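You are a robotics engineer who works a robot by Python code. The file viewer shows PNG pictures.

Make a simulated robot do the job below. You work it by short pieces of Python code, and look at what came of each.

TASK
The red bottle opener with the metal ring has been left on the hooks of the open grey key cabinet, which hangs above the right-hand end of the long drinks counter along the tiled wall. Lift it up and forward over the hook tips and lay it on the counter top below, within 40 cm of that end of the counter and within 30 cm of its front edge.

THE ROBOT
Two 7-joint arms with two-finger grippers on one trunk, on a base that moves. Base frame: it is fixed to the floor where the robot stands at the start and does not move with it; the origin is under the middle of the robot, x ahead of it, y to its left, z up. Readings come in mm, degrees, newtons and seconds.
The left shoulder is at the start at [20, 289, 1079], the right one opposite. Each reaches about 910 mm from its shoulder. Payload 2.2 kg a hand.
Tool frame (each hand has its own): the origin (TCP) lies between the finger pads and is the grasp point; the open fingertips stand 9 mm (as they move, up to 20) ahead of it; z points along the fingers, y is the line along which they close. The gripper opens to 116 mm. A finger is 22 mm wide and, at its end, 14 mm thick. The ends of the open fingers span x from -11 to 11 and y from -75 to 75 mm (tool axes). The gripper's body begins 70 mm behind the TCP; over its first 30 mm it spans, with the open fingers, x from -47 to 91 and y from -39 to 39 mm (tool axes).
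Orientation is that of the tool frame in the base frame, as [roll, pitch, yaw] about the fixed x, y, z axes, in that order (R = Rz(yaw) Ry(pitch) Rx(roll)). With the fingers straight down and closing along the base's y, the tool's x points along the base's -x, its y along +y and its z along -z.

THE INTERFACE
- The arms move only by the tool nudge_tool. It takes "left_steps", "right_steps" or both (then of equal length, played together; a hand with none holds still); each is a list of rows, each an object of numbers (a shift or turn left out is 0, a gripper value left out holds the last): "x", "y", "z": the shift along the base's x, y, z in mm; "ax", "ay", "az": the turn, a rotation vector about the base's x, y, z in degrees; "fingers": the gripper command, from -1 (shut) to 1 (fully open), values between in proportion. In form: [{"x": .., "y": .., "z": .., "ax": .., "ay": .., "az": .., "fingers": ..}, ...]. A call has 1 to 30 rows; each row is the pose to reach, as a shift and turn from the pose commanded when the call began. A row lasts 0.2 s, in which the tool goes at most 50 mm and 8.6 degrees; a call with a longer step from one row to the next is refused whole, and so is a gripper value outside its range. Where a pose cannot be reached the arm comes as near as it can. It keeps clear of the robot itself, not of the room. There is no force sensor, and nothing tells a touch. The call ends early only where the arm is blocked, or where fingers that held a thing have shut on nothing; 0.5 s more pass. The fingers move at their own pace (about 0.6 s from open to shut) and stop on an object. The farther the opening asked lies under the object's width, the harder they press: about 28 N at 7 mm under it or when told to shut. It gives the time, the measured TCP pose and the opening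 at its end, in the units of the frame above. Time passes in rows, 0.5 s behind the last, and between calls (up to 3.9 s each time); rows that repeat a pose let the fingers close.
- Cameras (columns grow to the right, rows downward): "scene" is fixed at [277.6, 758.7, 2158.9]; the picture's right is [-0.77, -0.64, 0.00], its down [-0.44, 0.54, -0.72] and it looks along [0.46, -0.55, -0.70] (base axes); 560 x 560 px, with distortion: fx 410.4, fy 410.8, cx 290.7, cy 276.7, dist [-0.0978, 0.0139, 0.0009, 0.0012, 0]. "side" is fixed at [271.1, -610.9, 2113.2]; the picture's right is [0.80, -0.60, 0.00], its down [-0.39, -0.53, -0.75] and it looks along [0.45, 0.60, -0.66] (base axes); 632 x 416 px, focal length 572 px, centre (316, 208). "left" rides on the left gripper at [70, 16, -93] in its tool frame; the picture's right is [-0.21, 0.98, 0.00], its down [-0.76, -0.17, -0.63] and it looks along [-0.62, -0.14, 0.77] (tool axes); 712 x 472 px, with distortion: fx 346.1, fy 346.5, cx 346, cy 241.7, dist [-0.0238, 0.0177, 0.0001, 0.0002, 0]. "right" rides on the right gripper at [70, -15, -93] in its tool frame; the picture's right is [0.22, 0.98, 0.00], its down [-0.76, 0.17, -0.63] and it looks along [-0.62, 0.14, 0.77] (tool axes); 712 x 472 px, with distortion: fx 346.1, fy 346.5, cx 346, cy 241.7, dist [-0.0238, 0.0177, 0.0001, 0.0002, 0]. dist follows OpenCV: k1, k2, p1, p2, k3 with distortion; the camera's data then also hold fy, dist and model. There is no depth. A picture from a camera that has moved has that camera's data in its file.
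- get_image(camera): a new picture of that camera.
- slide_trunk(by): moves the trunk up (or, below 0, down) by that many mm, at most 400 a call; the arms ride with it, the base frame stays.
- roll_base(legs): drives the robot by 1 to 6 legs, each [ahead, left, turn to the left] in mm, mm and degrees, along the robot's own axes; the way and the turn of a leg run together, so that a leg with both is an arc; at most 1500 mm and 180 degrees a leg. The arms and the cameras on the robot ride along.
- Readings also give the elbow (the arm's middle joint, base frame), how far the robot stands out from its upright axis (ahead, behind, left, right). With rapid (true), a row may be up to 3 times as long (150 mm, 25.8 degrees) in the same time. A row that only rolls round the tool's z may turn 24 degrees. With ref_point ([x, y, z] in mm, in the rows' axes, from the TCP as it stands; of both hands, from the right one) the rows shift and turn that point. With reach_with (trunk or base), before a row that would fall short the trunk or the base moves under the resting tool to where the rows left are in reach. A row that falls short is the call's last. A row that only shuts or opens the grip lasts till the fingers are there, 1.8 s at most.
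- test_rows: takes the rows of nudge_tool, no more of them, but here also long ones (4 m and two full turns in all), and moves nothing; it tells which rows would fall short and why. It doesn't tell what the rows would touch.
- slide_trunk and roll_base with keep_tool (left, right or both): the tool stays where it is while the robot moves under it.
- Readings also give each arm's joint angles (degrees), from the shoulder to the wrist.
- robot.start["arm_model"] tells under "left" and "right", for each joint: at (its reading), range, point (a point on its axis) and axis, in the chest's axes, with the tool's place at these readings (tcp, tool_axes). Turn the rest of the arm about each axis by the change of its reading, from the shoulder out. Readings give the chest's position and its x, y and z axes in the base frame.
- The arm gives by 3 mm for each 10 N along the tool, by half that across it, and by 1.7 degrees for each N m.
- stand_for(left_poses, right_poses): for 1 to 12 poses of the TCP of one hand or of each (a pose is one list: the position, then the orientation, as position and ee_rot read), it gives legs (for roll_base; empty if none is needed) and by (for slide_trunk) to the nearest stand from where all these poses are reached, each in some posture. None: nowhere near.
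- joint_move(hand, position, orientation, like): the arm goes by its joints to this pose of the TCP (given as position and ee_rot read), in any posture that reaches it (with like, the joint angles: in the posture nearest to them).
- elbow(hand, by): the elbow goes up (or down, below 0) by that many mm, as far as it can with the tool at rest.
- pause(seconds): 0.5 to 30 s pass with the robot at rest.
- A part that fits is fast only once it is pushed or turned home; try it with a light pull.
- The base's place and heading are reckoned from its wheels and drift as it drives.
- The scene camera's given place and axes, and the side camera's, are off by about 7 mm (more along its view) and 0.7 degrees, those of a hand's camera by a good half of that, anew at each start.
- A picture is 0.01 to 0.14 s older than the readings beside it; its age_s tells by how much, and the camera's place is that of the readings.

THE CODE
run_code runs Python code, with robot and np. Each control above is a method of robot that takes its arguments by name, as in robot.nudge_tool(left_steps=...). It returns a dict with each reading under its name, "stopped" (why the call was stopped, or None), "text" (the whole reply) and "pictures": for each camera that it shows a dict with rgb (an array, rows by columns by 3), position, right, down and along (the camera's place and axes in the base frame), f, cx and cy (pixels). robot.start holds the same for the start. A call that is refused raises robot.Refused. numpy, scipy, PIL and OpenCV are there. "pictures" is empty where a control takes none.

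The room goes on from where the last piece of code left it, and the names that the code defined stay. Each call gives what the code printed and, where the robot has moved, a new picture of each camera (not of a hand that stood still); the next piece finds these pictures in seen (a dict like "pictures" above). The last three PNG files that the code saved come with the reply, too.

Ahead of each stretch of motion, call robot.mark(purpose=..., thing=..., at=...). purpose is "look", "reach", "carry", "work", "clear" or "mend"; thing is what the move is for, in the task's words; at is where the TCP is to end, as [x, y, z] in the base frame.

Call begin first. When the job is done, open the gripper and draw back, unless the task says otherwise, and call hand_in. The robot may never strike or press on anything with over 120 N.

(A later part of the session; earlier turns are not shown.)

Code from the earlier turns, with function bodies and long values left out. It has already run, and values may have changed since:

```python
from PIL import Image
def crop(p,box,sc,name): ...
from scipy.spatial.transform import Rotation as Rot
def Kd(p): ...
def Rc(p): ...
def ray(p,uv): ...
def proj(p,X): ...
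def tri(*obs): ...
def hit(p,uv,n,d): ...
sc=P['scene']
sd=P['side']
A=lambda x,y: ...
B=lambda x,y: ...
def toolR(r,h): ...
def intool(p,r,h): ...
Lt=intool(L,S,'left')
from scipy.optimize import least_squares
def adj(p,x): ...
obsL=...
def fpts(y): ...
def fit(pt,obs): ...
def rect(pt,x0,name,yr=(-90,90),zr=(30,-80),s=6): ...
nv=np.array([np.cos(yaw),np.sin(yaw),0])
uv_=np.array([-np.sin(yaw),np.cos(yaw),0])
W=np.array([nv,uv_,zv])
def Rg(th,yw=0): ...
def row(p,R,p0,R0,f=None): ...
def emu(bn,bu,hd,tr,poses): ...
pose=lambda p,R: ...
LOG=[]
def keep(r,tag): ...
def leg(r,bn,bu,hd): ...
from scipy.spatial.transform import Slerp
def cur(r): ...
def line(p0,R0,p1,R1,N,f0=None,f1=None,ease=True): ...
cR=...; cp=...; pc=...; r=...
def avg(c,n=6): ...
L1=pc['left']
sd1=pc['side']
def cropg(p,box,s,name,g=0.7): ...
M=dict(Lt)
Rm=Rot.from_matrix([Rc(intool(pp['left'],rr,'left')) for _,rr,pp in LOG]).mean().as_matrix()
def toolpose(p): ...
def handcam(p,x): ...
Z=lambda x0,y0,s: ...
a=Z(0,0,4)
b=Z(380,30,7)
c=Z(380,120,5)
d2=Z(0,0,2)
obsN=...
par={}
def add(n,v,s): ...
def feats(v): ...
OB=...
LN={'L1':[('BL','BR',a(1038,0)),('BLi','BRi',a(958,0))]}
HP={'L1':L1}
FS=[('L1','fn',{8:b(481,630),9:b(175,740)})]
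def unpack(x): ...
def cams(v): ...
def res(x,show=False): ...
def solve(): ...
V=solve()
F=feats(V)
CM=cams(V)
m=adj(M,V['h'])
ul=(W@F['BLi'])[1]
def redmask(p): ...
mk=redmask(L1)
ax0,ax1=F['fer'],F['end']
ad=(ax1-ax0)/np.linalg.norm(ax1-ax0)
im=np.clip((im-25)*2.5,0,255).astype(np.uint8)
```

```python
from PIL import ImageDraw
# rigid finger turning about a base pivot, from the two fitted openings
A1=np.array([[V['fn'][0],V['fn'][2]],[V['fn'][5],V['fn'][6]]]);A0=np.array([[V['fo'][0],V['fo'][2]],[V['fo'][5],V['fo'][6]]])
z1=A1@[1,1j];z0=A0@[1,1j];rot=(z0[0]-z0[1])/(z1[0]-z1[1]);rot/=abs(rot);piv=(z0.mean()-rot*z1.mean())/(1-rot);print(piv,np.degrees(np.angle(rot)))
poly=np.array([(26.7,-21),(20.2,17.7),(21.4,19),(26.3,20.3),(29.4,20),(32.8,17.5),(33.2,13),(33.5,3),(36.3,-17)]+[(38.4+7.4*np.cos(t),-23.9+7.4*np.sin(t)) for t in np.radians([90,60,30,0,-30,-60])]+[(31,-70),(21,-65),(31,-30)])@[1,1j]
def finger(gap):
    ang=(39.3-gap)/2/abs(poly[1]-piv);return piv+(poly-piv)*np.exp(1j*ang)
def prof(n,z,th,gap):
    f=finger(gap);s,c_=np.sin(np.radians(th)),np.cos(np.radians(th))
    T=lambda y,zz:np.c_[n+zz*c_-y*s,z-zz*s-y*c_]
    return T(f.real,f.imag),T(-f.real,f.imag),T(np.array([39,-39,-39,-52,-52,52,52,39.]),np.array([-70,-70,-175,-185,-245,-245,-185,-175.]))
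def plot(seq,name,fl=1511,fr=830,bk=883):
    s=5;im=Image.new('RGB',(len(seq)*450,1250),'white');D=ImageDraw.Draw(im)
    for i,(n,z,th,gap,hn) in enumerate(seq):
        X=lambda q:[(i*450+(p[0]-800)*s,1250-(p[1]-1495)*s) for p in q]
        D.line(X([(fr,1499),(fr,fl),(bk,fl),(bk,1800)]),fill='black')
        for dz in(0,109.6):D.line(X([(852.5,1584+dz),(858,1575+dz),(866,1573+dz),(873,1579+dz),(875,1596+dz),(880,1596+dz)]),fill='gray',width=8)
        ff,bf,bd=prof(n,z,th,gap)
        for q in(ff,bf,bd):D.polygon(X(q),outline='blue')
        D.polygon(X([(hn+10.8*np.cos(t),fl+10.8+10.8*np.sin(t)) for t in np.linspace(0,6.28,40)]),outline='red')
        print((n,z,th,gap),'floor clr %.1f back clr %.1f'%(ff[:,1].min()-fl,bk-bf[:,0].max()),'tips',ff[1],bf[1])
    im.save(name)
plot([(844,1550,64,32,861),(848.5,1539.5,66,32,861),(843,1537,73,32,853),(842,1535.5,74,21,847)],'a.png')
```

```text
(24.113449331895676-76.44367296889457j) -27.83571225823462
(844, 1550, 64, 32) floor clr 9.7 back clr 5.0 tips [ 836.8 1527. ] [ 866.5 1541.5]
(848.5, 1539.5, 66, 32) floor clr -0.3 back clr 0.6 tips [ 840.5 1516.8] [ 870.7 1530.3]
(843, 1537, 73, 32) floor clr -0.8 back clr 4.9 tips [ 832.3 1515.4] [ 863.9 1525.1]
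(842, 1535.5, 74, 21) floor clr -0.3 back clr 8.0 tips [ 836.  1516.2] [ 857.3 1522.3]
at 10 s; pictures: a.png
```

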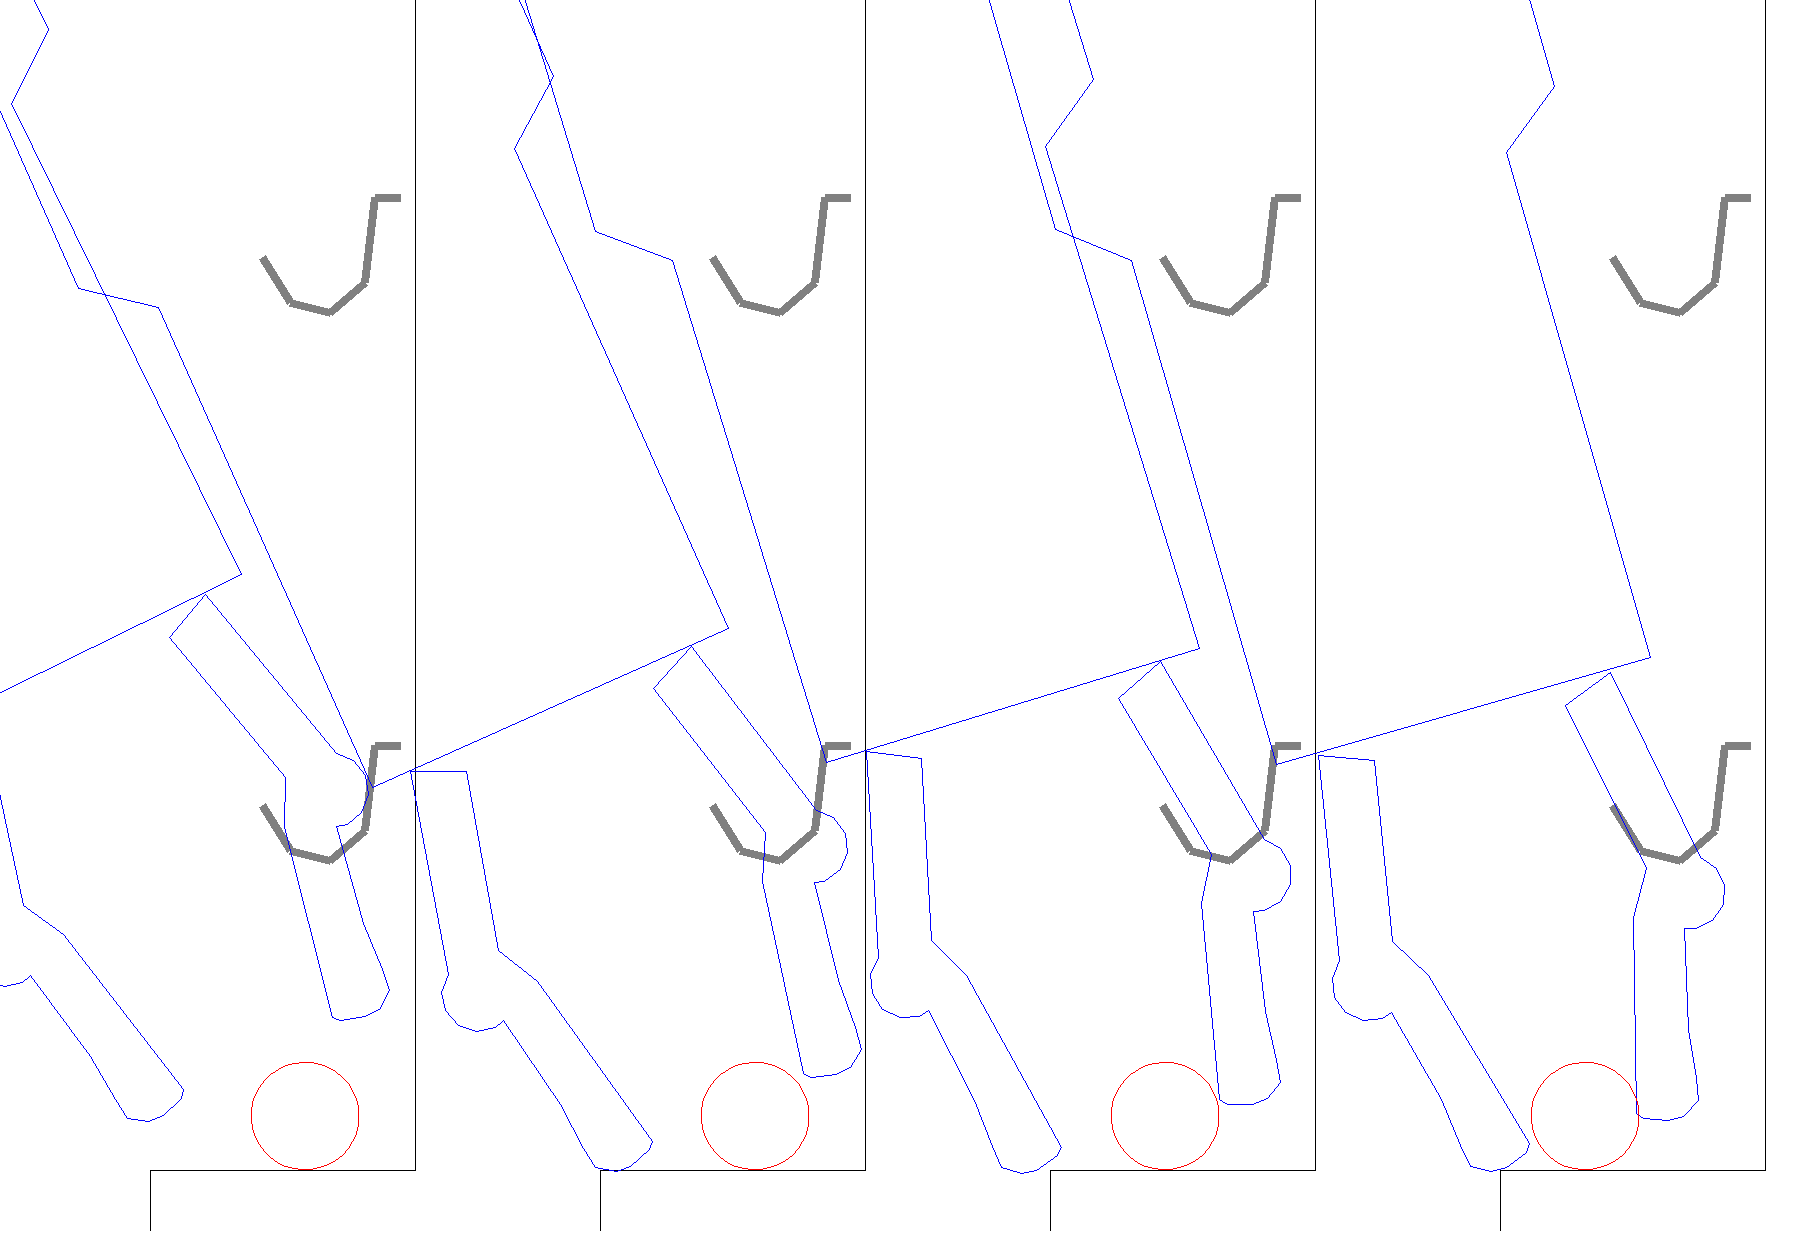

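```python
def frombt(bn,bz,th,gap):
    bf=prof(0,0,th,gap)[1][1];return bn-bf[0],bz-bf[1]
def path(p0,R0,wps):
    rows=[];pa,Ra=p0,R0
    for p,R,N,f in wps:
        sl=Slerp([0,1],Rot.from_matrix([Ra,R]))
        for i in range(1,N+1):rows.append(row(pa+(p-pa)*i/N,sl(i/N).as_matrix(),p0,R0,f))
        pa,Ra=p,R
    return rows
def go(wps,tag,**kw):
    global r,cp,cR,pc
    wps=[(W.T@np.array(p,float),R,N,f) for p,R,N,f in wps]
    rows=path(cp,cR,wps);t=robot.test_rows(left_steps=rows)
    if 'every row' not in t['text']:print(t['text']);return False
    r=robot.nudge_tool(left_steps=rows,**kw);cp,cR=wps[-1][:2];pc=keep(r,tag);print('cmd',W@cp,'by camera',W@toolpose(pc['left'])[0]);return True
n_,z_=frombt(863,1541,63,52);print(n_,z_)
go([((n_-22,523,1556),Rg(63,-.8),3,-0.08),((n_-6,522.5,z_+3),Rg(63,-.8),2,-0.08),((n_,522.5,z_-1),Rg(63,-.8),2,-0.08)],'hover')
L2=pc['left'];sd2=pc['side']
cropg(L2,(0,0,400,400),4,'a.png');cropg(L2,(312,0,712,400),4,'c.png');cropg(sd2,(380,30,530,240),7,'b.png')
```

```text
831.2867668034021 1544.7624021407516
hover stopped None tcp [ 831.   522.6 1545.8] [-153.2, 0.1, -128.2] gap 52.3 elbow [ 429.1  392.1 1656.3] [159.6, -8.4, -26.3, 66.7, 27.7, -73.4, 63.9] base [294.4, -63.5, -33.8] chest [303.3, -64.1, 1328.5]
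cmd [ 831.3  522.5 1543.8] by camera [ 830.8  523.  1546. ]
at 12 s; pictures: scene, left, side, a.png, c.png, b.png
```

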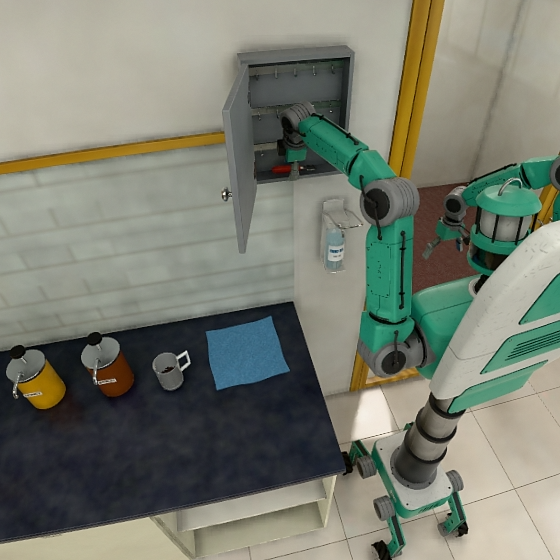

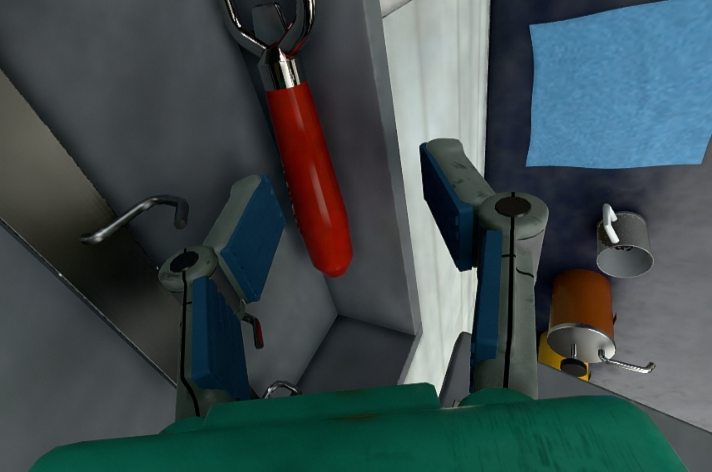

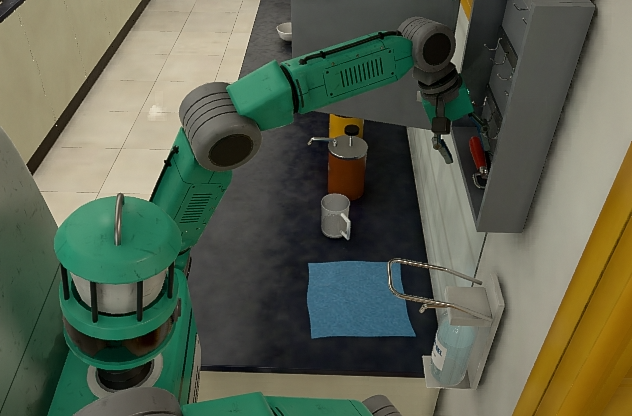

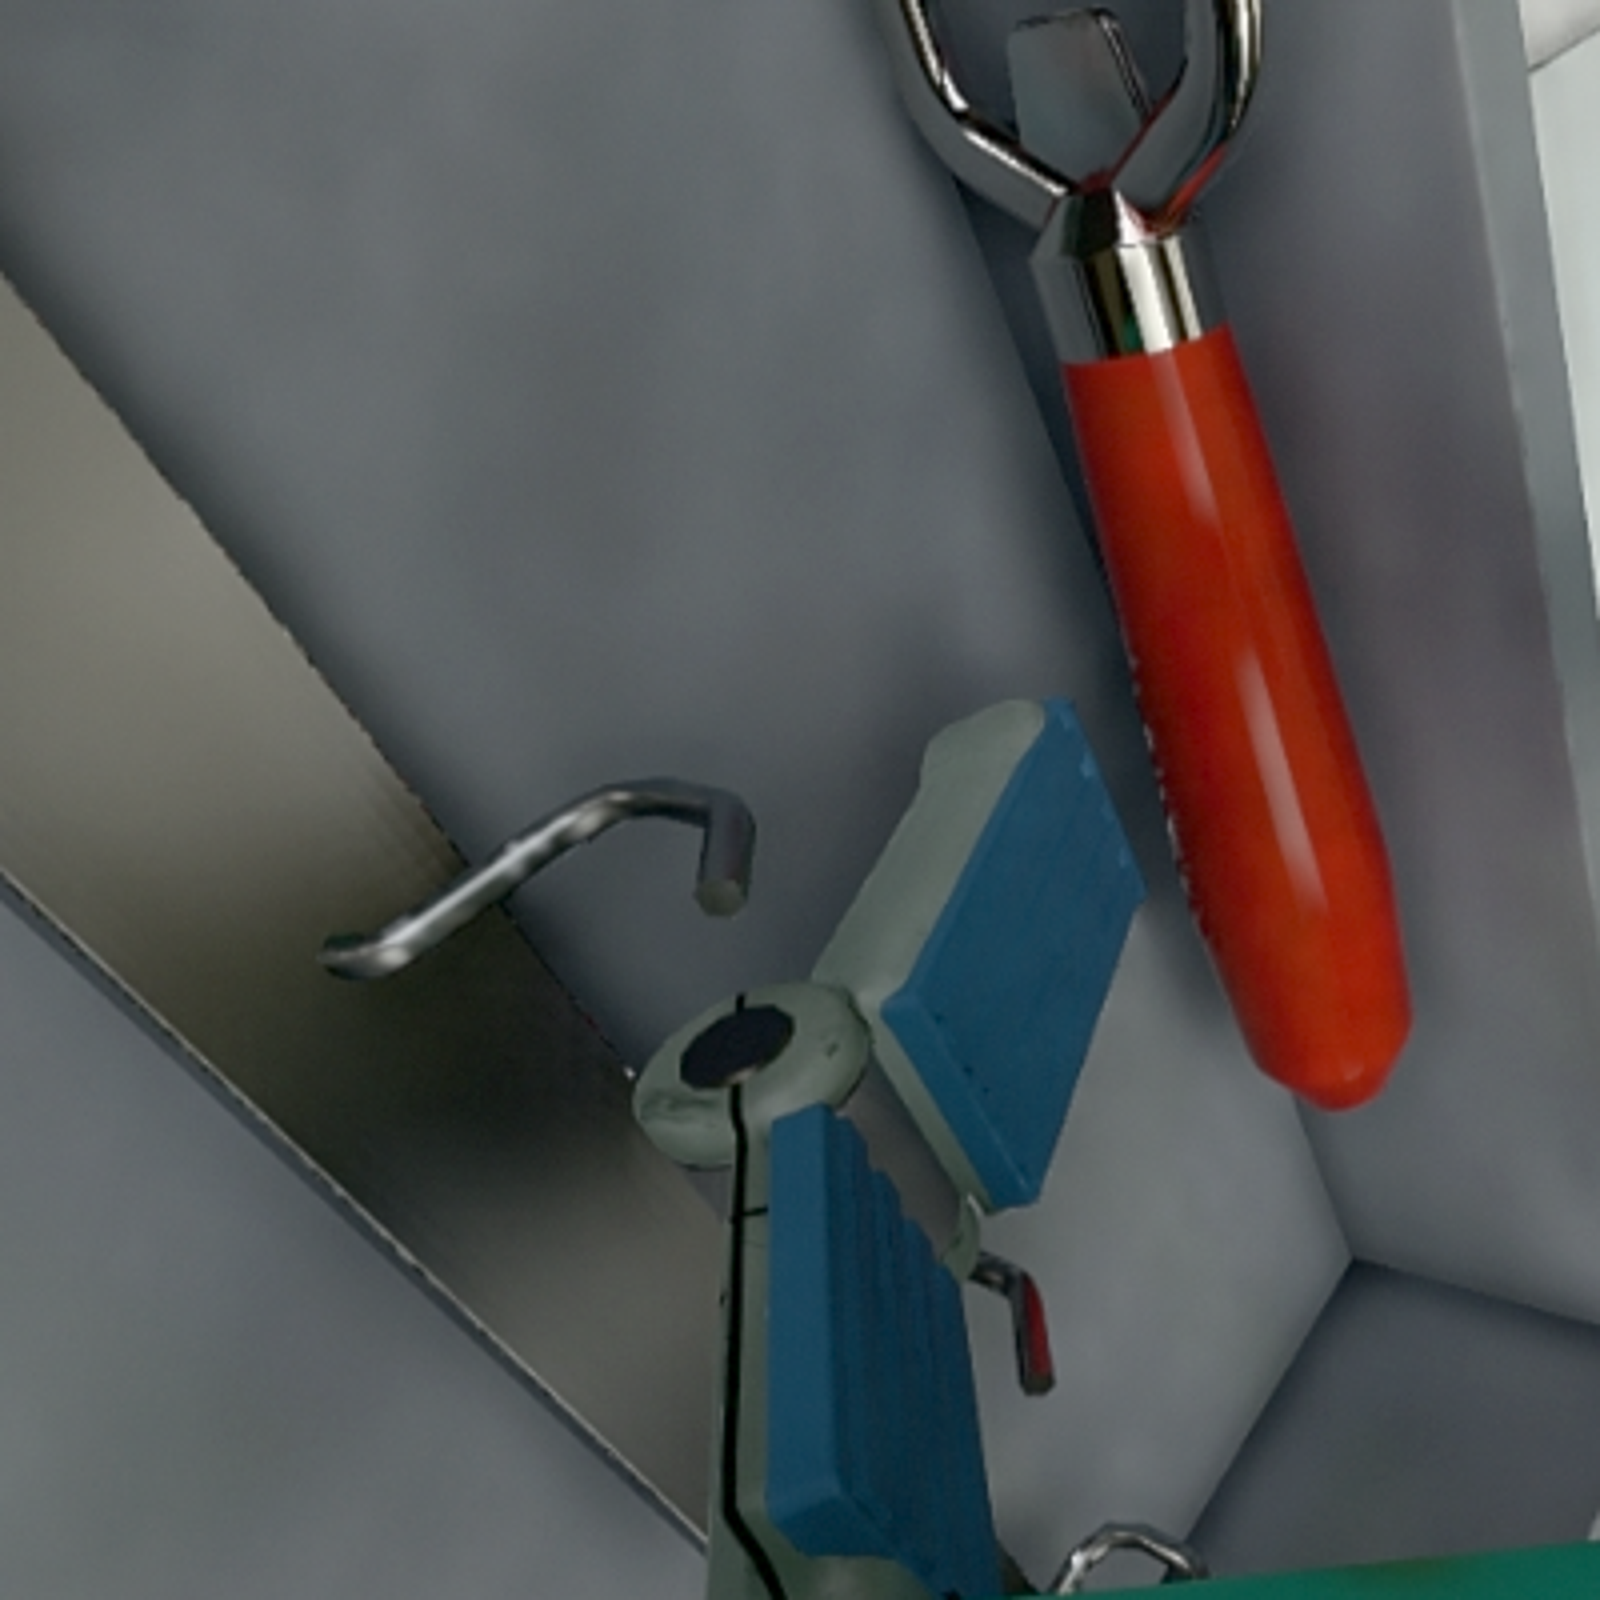

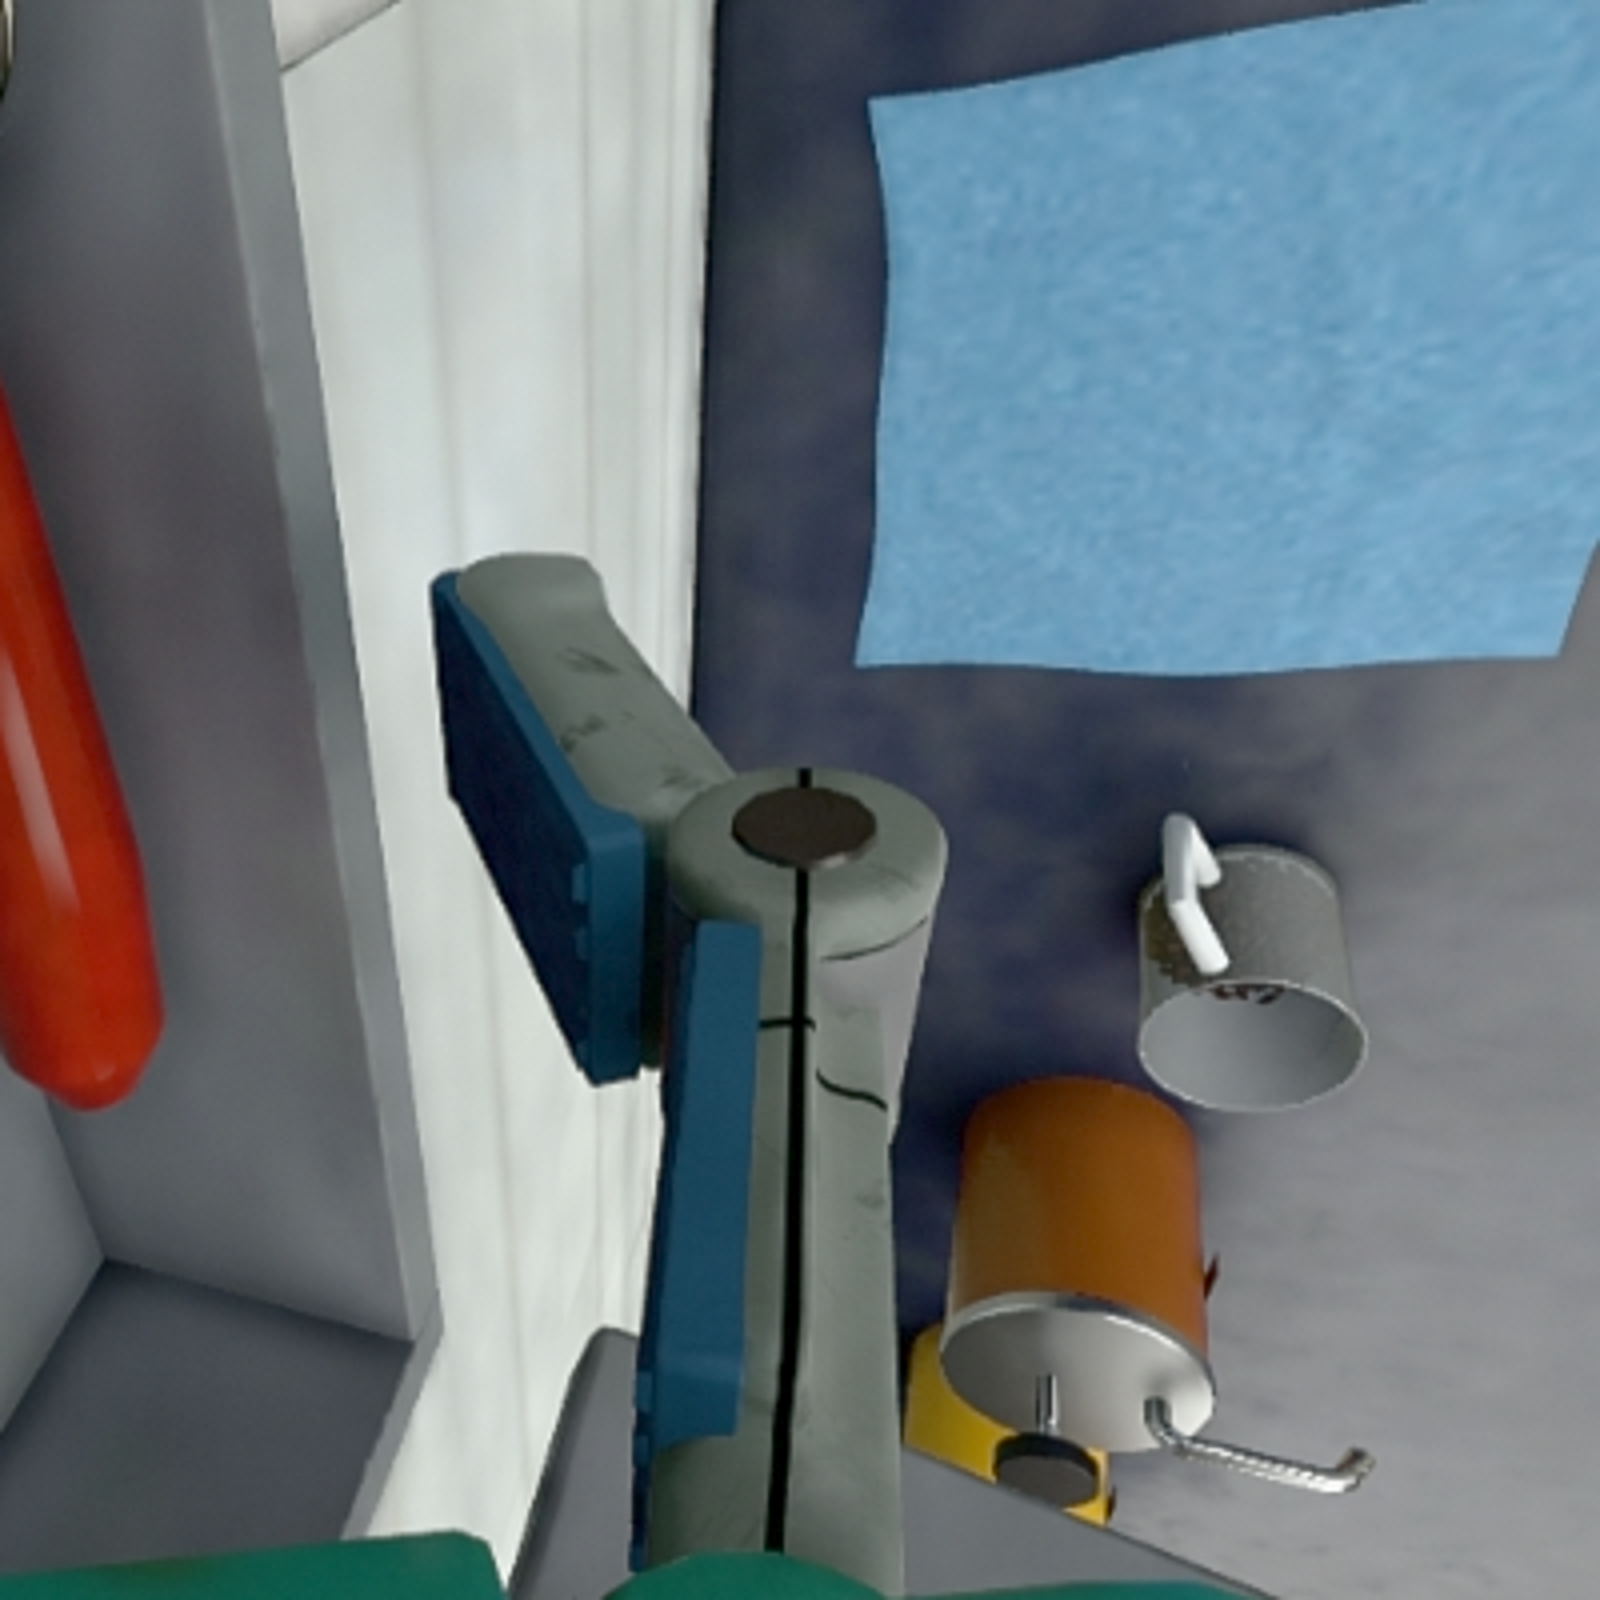

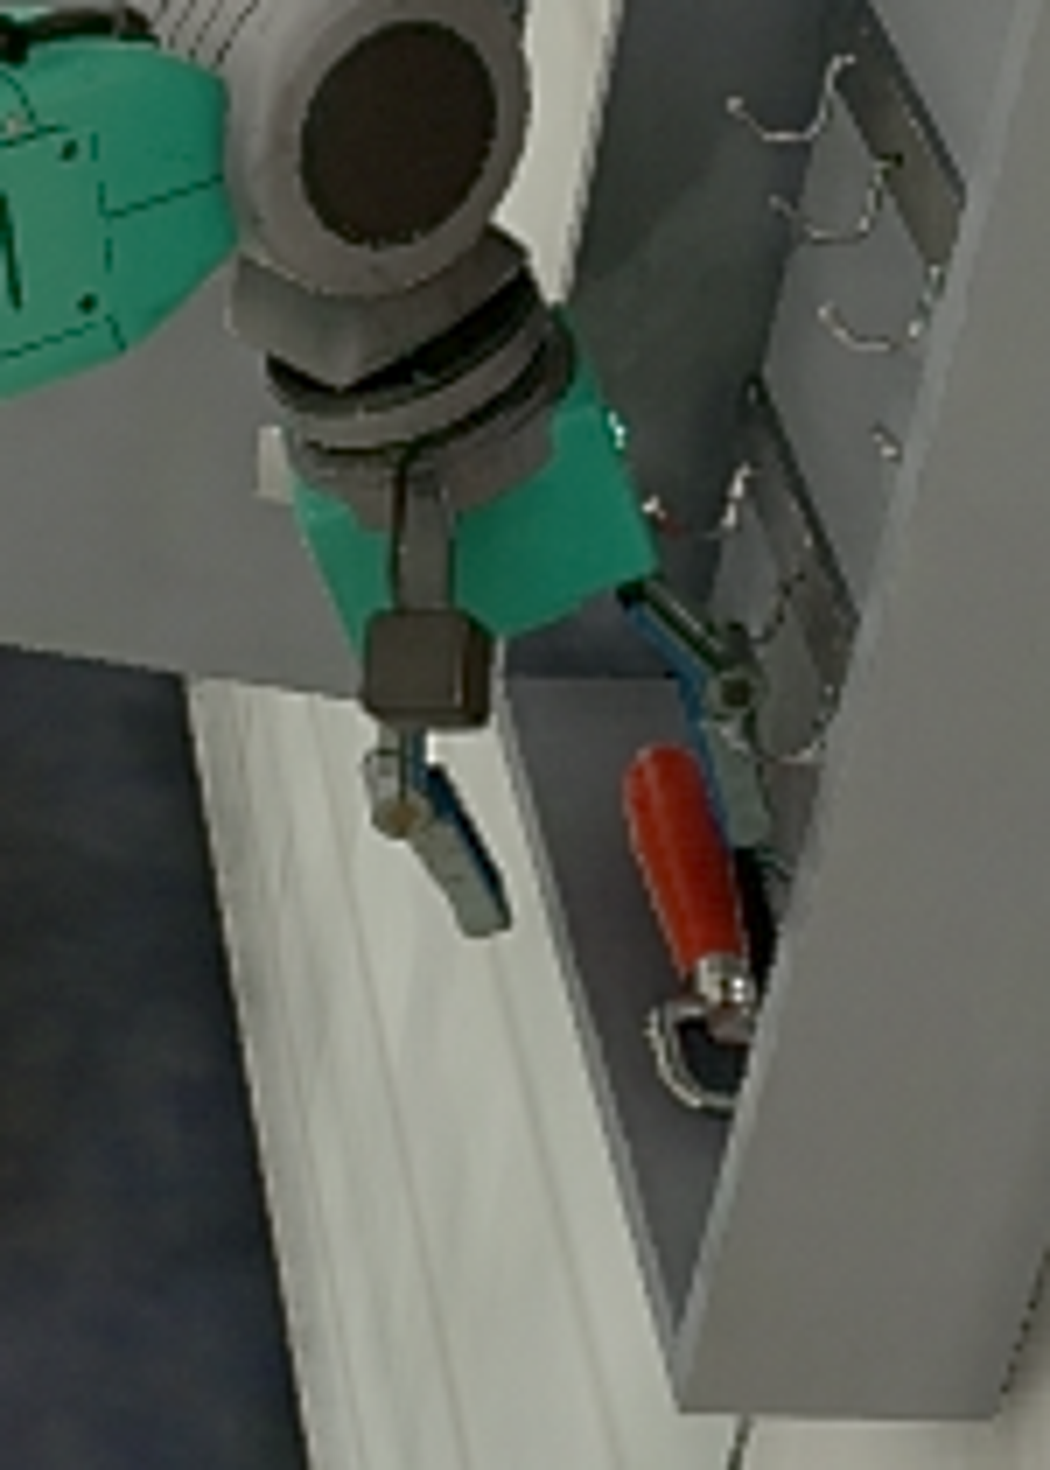

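```python
e=Z(312,0,4)
HP['L2']=L2
add('ind',53,10);add('dL1',np.zeros(6),[.4]*3+[.08]*3);add('dL2',np.zeros(6),[.4]*3+[.08]*3)
add('p_tab',[860,452,1519],50);add('p_hl',[858,475,1527],50)
add('f2',[26.5,30,19,-21,12,42,-25,11],[1,1,1,1,.5,2,1,.4])
feats0=feats
def feats(v):
    F=feats0(v);t=v['cab'][7];w=v['cab'][4];F['BLb']=F['C'](v['ind'][0],-t,t);F['BRbi']=F['C'](v['ind'][0],-w+t,t);return F
def cams(v):
    cm={'sd':adj(sd,v['sd']),'sc':adj(sc,v['sc'])}
    for k,p in HP.items():cm[k]=adj(handcam(p,v['h']),v['d'+k])
    return cm
OB['L2']=dict(BL=e(442,1328),BLi=e(412,1341),BLb=a(1353,1258),t03=a(720,896),t02=a(1037,1384),r03=a(332,957),ca=e(868,98),cc=e(1558,655),cd=e(856,665),fer=a(1145,343),p_tab=a(1060,17),p_hl=a(1140,243))
OB['L1'].update(p_tab=a(715,71),p_hl=a(783,235))
OB['sd']['BLb']=b(693,678);OB['sd'].pop('BL');OB['sc']['BRbi']=Z(250,120,12)(1042,510);OB['sc']['BRi']=Z(250,120,12)(1098,602)
LN['L2']=[('BL','BR',a(1519,0)),('BLi','BRi',a(1451,0)),('BLb','BRbi',a(960,195))]
FS.append(('L2','f2',{8:b(736,689),9:b(401,816)}))
V=solve();F=feats(V);CM=cams(V)
for k in('t02','t03','r03','t13','BLi','BRi','BLb','BRbi'):print(k,W@F[k])
# handle axis from silhouettes
pts=[]
for k,p,yr,xr in[('L1',L1,range(88,170,6),(150,280)),('L2',L2,range(98,225,6),(255,370))]:
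    mk=redmask(p)
    for y in yr:
        xs=np.where(mk[y,xr[0]:xr[1]])[0]+xr[0];pts+=[ray(CM[k],(xs.min()-.5,y)),ray(CM[k],(xs.max()+.5,y))]
def fh(x):
    a0=W.T@[x[0],522,x[1]];ad=W.T@[x[2],1,x[3]];ad/=np.linalg.norm(ad);o_=[]
    for o,v in pts:
        nn=np.cross(v,ad);nn/=np.linalg.norm(nn);t=np.linalg.solve(np.c_[v,-ad,nn],a0-o);o_.append(abs(t[2])-x[4]-x[5]*t[1])
    return o_
s=least_squares(fh,[861,1521,0,0,10,.06]);print(np.round(s.x,3).tolist(),np.std(s.fun))
```

```text
sd {'BR': [-0.3, -0.1], 'BRb': [-0.3, -0.0], 'TR': [0.1, 0.2], 'TRb': [0.1, 0.1], 't01': [-0.0, 0.1], 't02': [-0.3, -0.4], 't03': [-0.0, -0.8], 'r01': [1.0, -0.3], 'r02': [0.7, -0.6], 't11': [-0.1, 0.2], 't12': [0.1, -0.1], 't13': [-0.5, -0.3], 'r11': [-0.4, 0.0], 'r12': [-0.1, -0.1], 'ca': [0.3, 0.0], 'cb': [-0.1, -0.4], 'cc': [-0.3, 0.4], 'fer': [-0.6, 0.7], 'end': [0.0, -0.0], 'door': [-0.3, 0.6], 'BLb': [-0.2, -0.1]}
sc {'BR': [0.3, 0.2], 'TR': [0.6, -0.2], 'TRb': [-0.6, 0.2], 'TLb': [-0.0, -0.4], 't01': [-0.1, 0.6], 't02': [0.2, 0.3], 't03': [0.4, 0.6], 'ca': [0.3, -0.4], 'cb': [0.4, -0.2], 'cc': [-0.5, 0.8], 'cd': [-0.3, -0.8], 'fer': [-0.3, -0.4], 'end': [0.0, 0.0], 'BRbi': [-0.5, -0.3], 'BRi': [-0.0, 0.0]}
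L1 {'BL': [-0.0, -0.4], 'BLi': [0.3, -0.1], 't03': [-0.6, -0.2], 'r03': [0.6, 0.0], 'r02': [-0.3, 0.2], 'r01': [0.1, -0.1], 'ca': [0.1, -0.3], 'cc': [-0.4, -0.6], 'cd': [0.6, -0.4], 'fer': [-0.2, 0.6], 'door': [-0.3, 0.4], 'p_tab': [-0.0, -0.2], 'p_hl': [0.0, 0.5]}
L2 {'BL': [0.0, -0.3], 'BLi': [0.0, 0.6], 'BLb': [-0.4, 0.1], 't03': [-0.1, -0.3], 't02': [-0.1, -0.4], 'r03': [0.2, 0.2], 'ca': [0.6, 0.8], 'cc': [-0.3, -0.1], 'cd': [0.1, 0.2], 'fer': [-0.1, -0.3], 'p_tab': [0.0, 0.1], 'p_hl': [-0.0, -0.4]}
L1 BL [np.float64(0.2999638881021546)]
L1 BLi [np.float64(-0.3333979301522961)]
L2 BL [np.float64(0.4915847622097132)]
L2 BLi [np.float64(-0.05621191350541384)]
L2 BLb [np.float64(-0.4080075642573847)]
fs [[0.1 0.2]
 [0.4 0.7]]
fs [[ 0.3  0.2]
 [ 0.1 -0.4]]
sd [ 5.8  3.5 -1.1  0.1 -0.3  0.6] +- [4.4 4.  3.6 0.1 0.2 0.2]
sc [-9.5  6.4 -3.3  0.3 -0.6 -0.3] +- [6.8 6.5 5.9 0.2 0.2 0.3]
h [-6.9 -2.2  2.3  0.2 -0.2 -0.2] +- [0.8 0.4 1.2 0.1 0.1 0.1]
fo [ 65.1  51.8   9.2 -28.5  11.5  61.3 -36.1  10.7] +- [0.8 0.6 0.6 0.8 0.7 1.1 1.  0.2]
fn [ 20.3  26.6  18.8 -20.7  12.   38.4 -23.8  10.9] +- [0.3 0.4 0.8 0.7 0.7 0.5 1.1 0.2]
cab [ 831.1  647.8 1499.8   -0.5  297.9  357.9   70.2   11.7] +- [0.9 1.3 1.2 0.2 1.9 2.  0.8 0.6]
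hk [ 52.3  22.7  84.6  48.6  96.1 109.4] +- [0.4 0.5 0.7 0.8 0.7 0.9]
ca [832.9 610.2] +- [1.8 2.1]
cb [559.3 598.2] +- [2.2 2.6]
cc [541.9 865.5] +- [2.3 3.3]
cd [814.6 879.6] +- [2.4 3.6]
ctz [880.5] +- [5.1]
fer [ 860.3  487.8 1519.7] +- [1.2 0.9 1.5]
end [ 862.7  576.2 1523.5] +- [1.5 2.  1.9]
door [ 807.8  639.  1497.7] +- [2.5 5.4 4.2]
ind [53.2] +- [0.6]
dL1 [ 0.2  0.   0.1 -0.1  0.   0. ] +- [0.4 0.3 0.3 0.1 0.1 0.1]
dL2 [-0.1 -0.4 -0.3  0.  -0.  -0. ] +- [0.3 0.3 0.3 0.1 0.1 0.1]
p_tab [ 860.4  463.7 1517.4] +- [2.1 0.9 2.3]
p_hl [ 855.3  479.3 1522.4] +- [1.9 0.9 2.2]
f2 [ 26.5  30.   19.  -21.   12.   42.1 -25.   11. ] +- [1.  1.  1.  1.  0.5 0.6 0.8 0.4]
t02 [ 853.   551.1 1584.4]
t03 [ 852.5  498.7 1584.4]
r03 [ 878.4  498.5 1595.9]
t13 [ 852.5  498.7 1693.7]
BLi [ 831.   636.1 1511.5]
BRi [ 828.6  361.7 1511.5]
BLb [ 884.2  635.7 1511.5]
BRbi [ 881.8  361.2 1511.5]
[860.816, 1521.534, 0.026, 0.047, 9.996, 0.062] 0.1635671085134882
at 12 s; pictures: none, as the robot has not moved
```

```python
off=np.array([0.4,-0.4,-2.0])
seq=[(869,1535,63),(870.8,1527.5,63),(869.3,1524.5,68),(866.3,1523.3,74)]
wp=[]
for bn,bz,th in seq:
    n_,z_=frombt(bn,bz,th,52.3);wp.append((np.array([n_,522,z_])+off,Rg(th,-.8),2,-0.08))
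    ff,bf,_=prof(n_,z_,th,52.3);print(n_,z_,'back clr',883.2-bf[:,0].max(),'front',ff[:,0].max())
for g in(40,30,25,21,18):
    ff,bf,_=prof(n_,z_,74,g);print(g,ff[1:4].tolist(),bf[1])
go(wp,'behind')
cropg(pc['left'],(150,0,550,400),3,'a.png');cropg(pc['side'],(380,30,530,240),6,'b.png')
```

```text
837.1549773989613 1538.6907673159428 back clr 3.4971791589329086 front 821.4228362360316
838.9549773989612 1531.1907673159428 back clr 1.6971791589329541 front 823.2228362360315
837.8978288909631 1530.952199429642 back clr 2.658143202796964 front 819.79107173686
835.7442917610387 1532.999274295357 back clr 5.124551198341692 front 814.971413860468
40 [[820.8732380231529, 1510.3073215487998], [820.0721876132195, 1508.7298811408143], [815.7107051960929, 1506.1458008159993]] [ 860.4 1521.6]
30 [[825.5803997977563, 1511.9915906025906], [824.8641437248143, 1510.3738832007489], [820.6458590363062, 1507.5621089767583]] [ 855.5 1520.6]
25 [[827.898814276756, 1512.9267845217175], [827.2257266673944, 1511.2906448363226], [823.0835205684756, 1508.3679528179807]] [ 853.  1520.1]
21 [[829.7351729721966, 1513.719019692495], [829.096962738875, 1512.068962815268], [825.0177215102154, 1509.0590141448747]] [ 851.1 1519.8]
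18 [[831.1011809335172, 1514.3386766400995], [830.489318284637, 1512.678669381409], [826.4585083273446, 1509.6041659925359]] [ 849.6 1519.6]
behind stopped None tcp [ 834.3  521.8 1533.4] [-164.0, 0.0, -128.3] gap 52.3 elbow [ 470.7  408.8 1637.8] [152.2, -6.5, -27.1, 54.6, 24.1, -87.0, 67.6] base [294.5, -63.5, -33.8] chest [303.4, -63.9, 1328.5]
cmd [ 836.1  521.6 1531. ] by camera [ 833.7  522.4 1533. ]
at 14 s; pictures: scene, left, side, a.png, b.png
```

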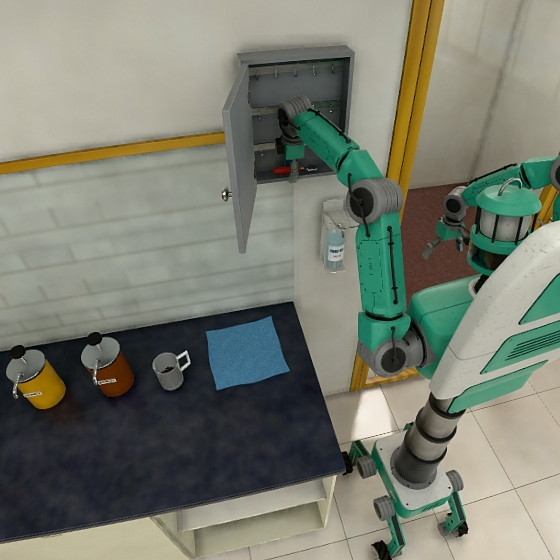

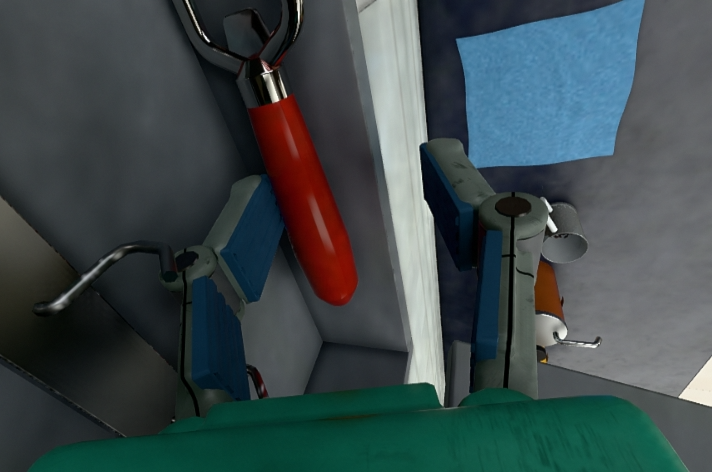

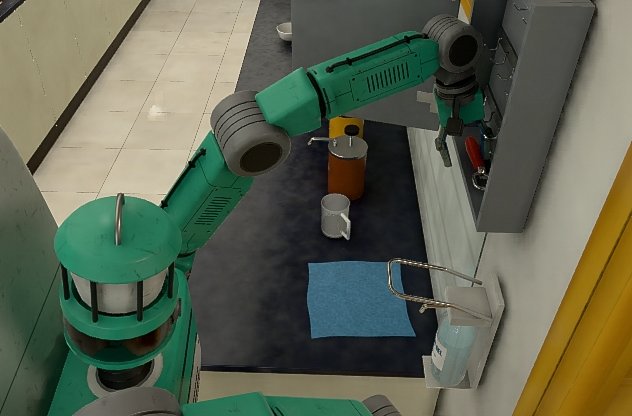

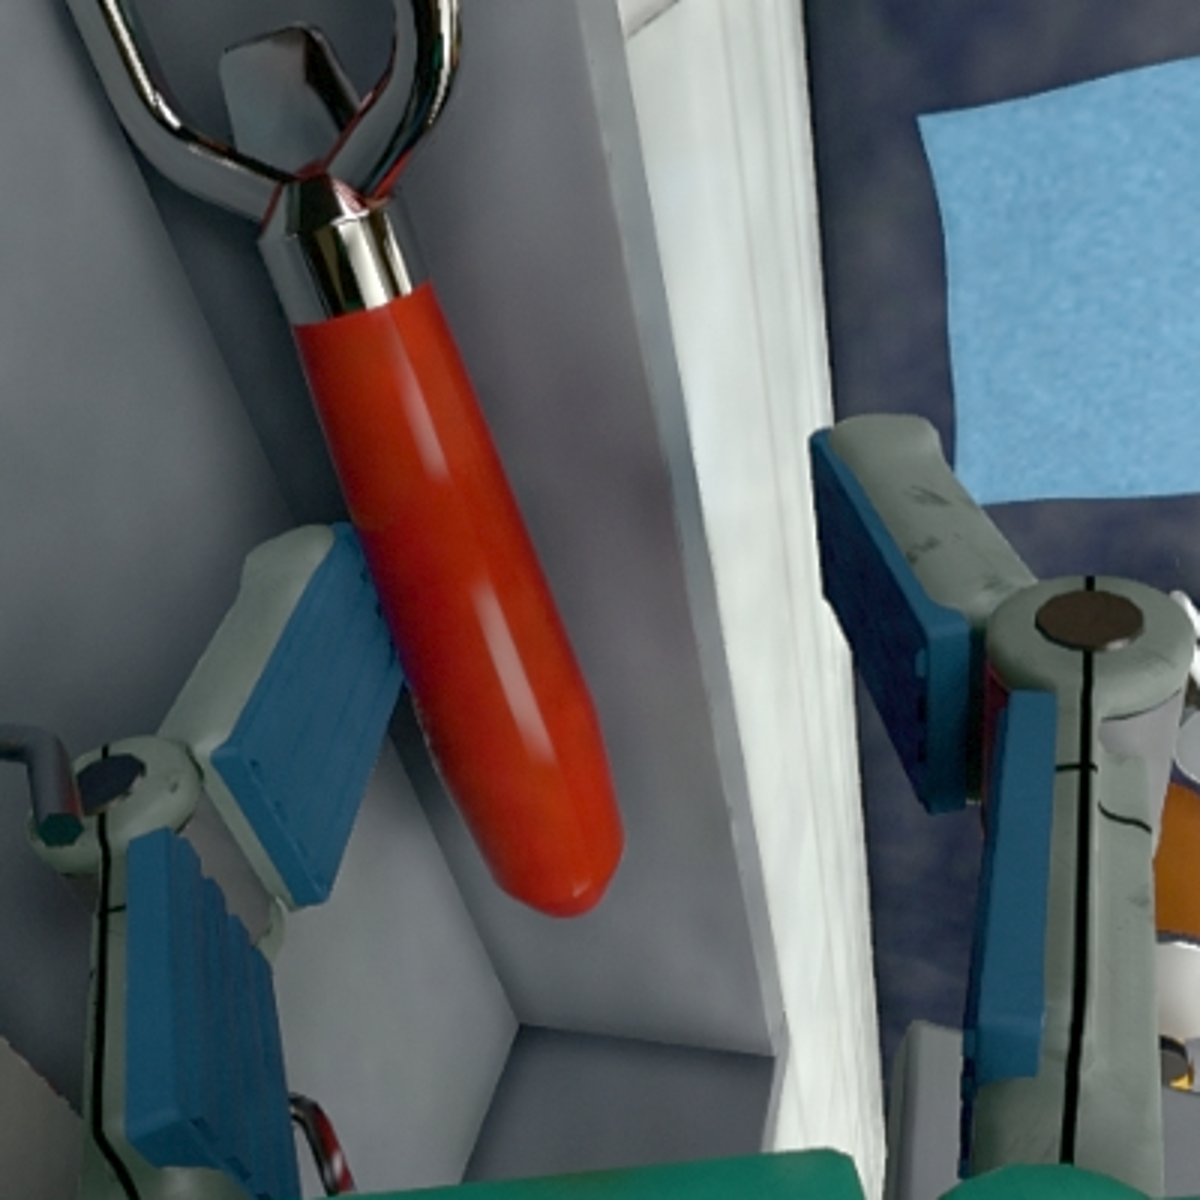

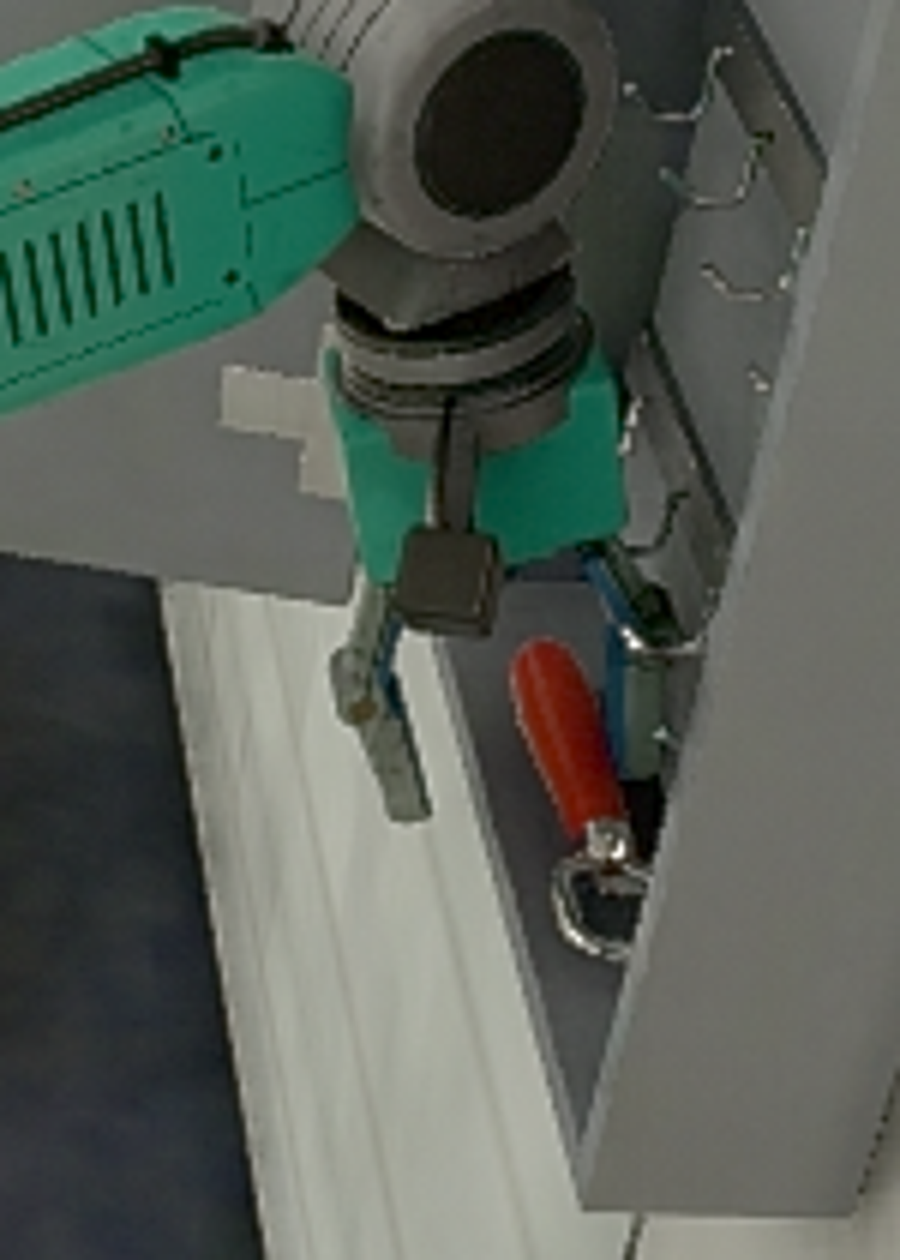

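```python
c0=W@cp
go([(c0+[0,0,0],cR,1,-0.25),(c0+[0.5,0,0],cR,1,-0.4),(c0+[1.2,0,0],cR,1,-0.55),(c0+[2,0,-0.3],cR,1,-0.7),(c0+[2,0,-0.3],cR,1,-1)],'grip')
cropg(pc['left'],(150,0,550,400),3,'a.png');cropg(pc['side'],(380,30,530,240),6,'b.png')
```

```text
grip stopped None tcp [ 837.1  521.7 1533.2] [-164.3, 0.2, -128.1] gap 17.6 elbow [ 473.3  409.  1636.4] [151.4, -6.3, -27.1, 53.3, 23.9, -87.7, 68.0] base [294.4, -63.5, -33.8] chest [302.8, -64.0, 1328.5]
cmd [ 838.1  521.6 1530.7] by camera [ 836.7  521.6 1532.9]
at 17 s; pictures: scene, left, side, a.png, b.png
```

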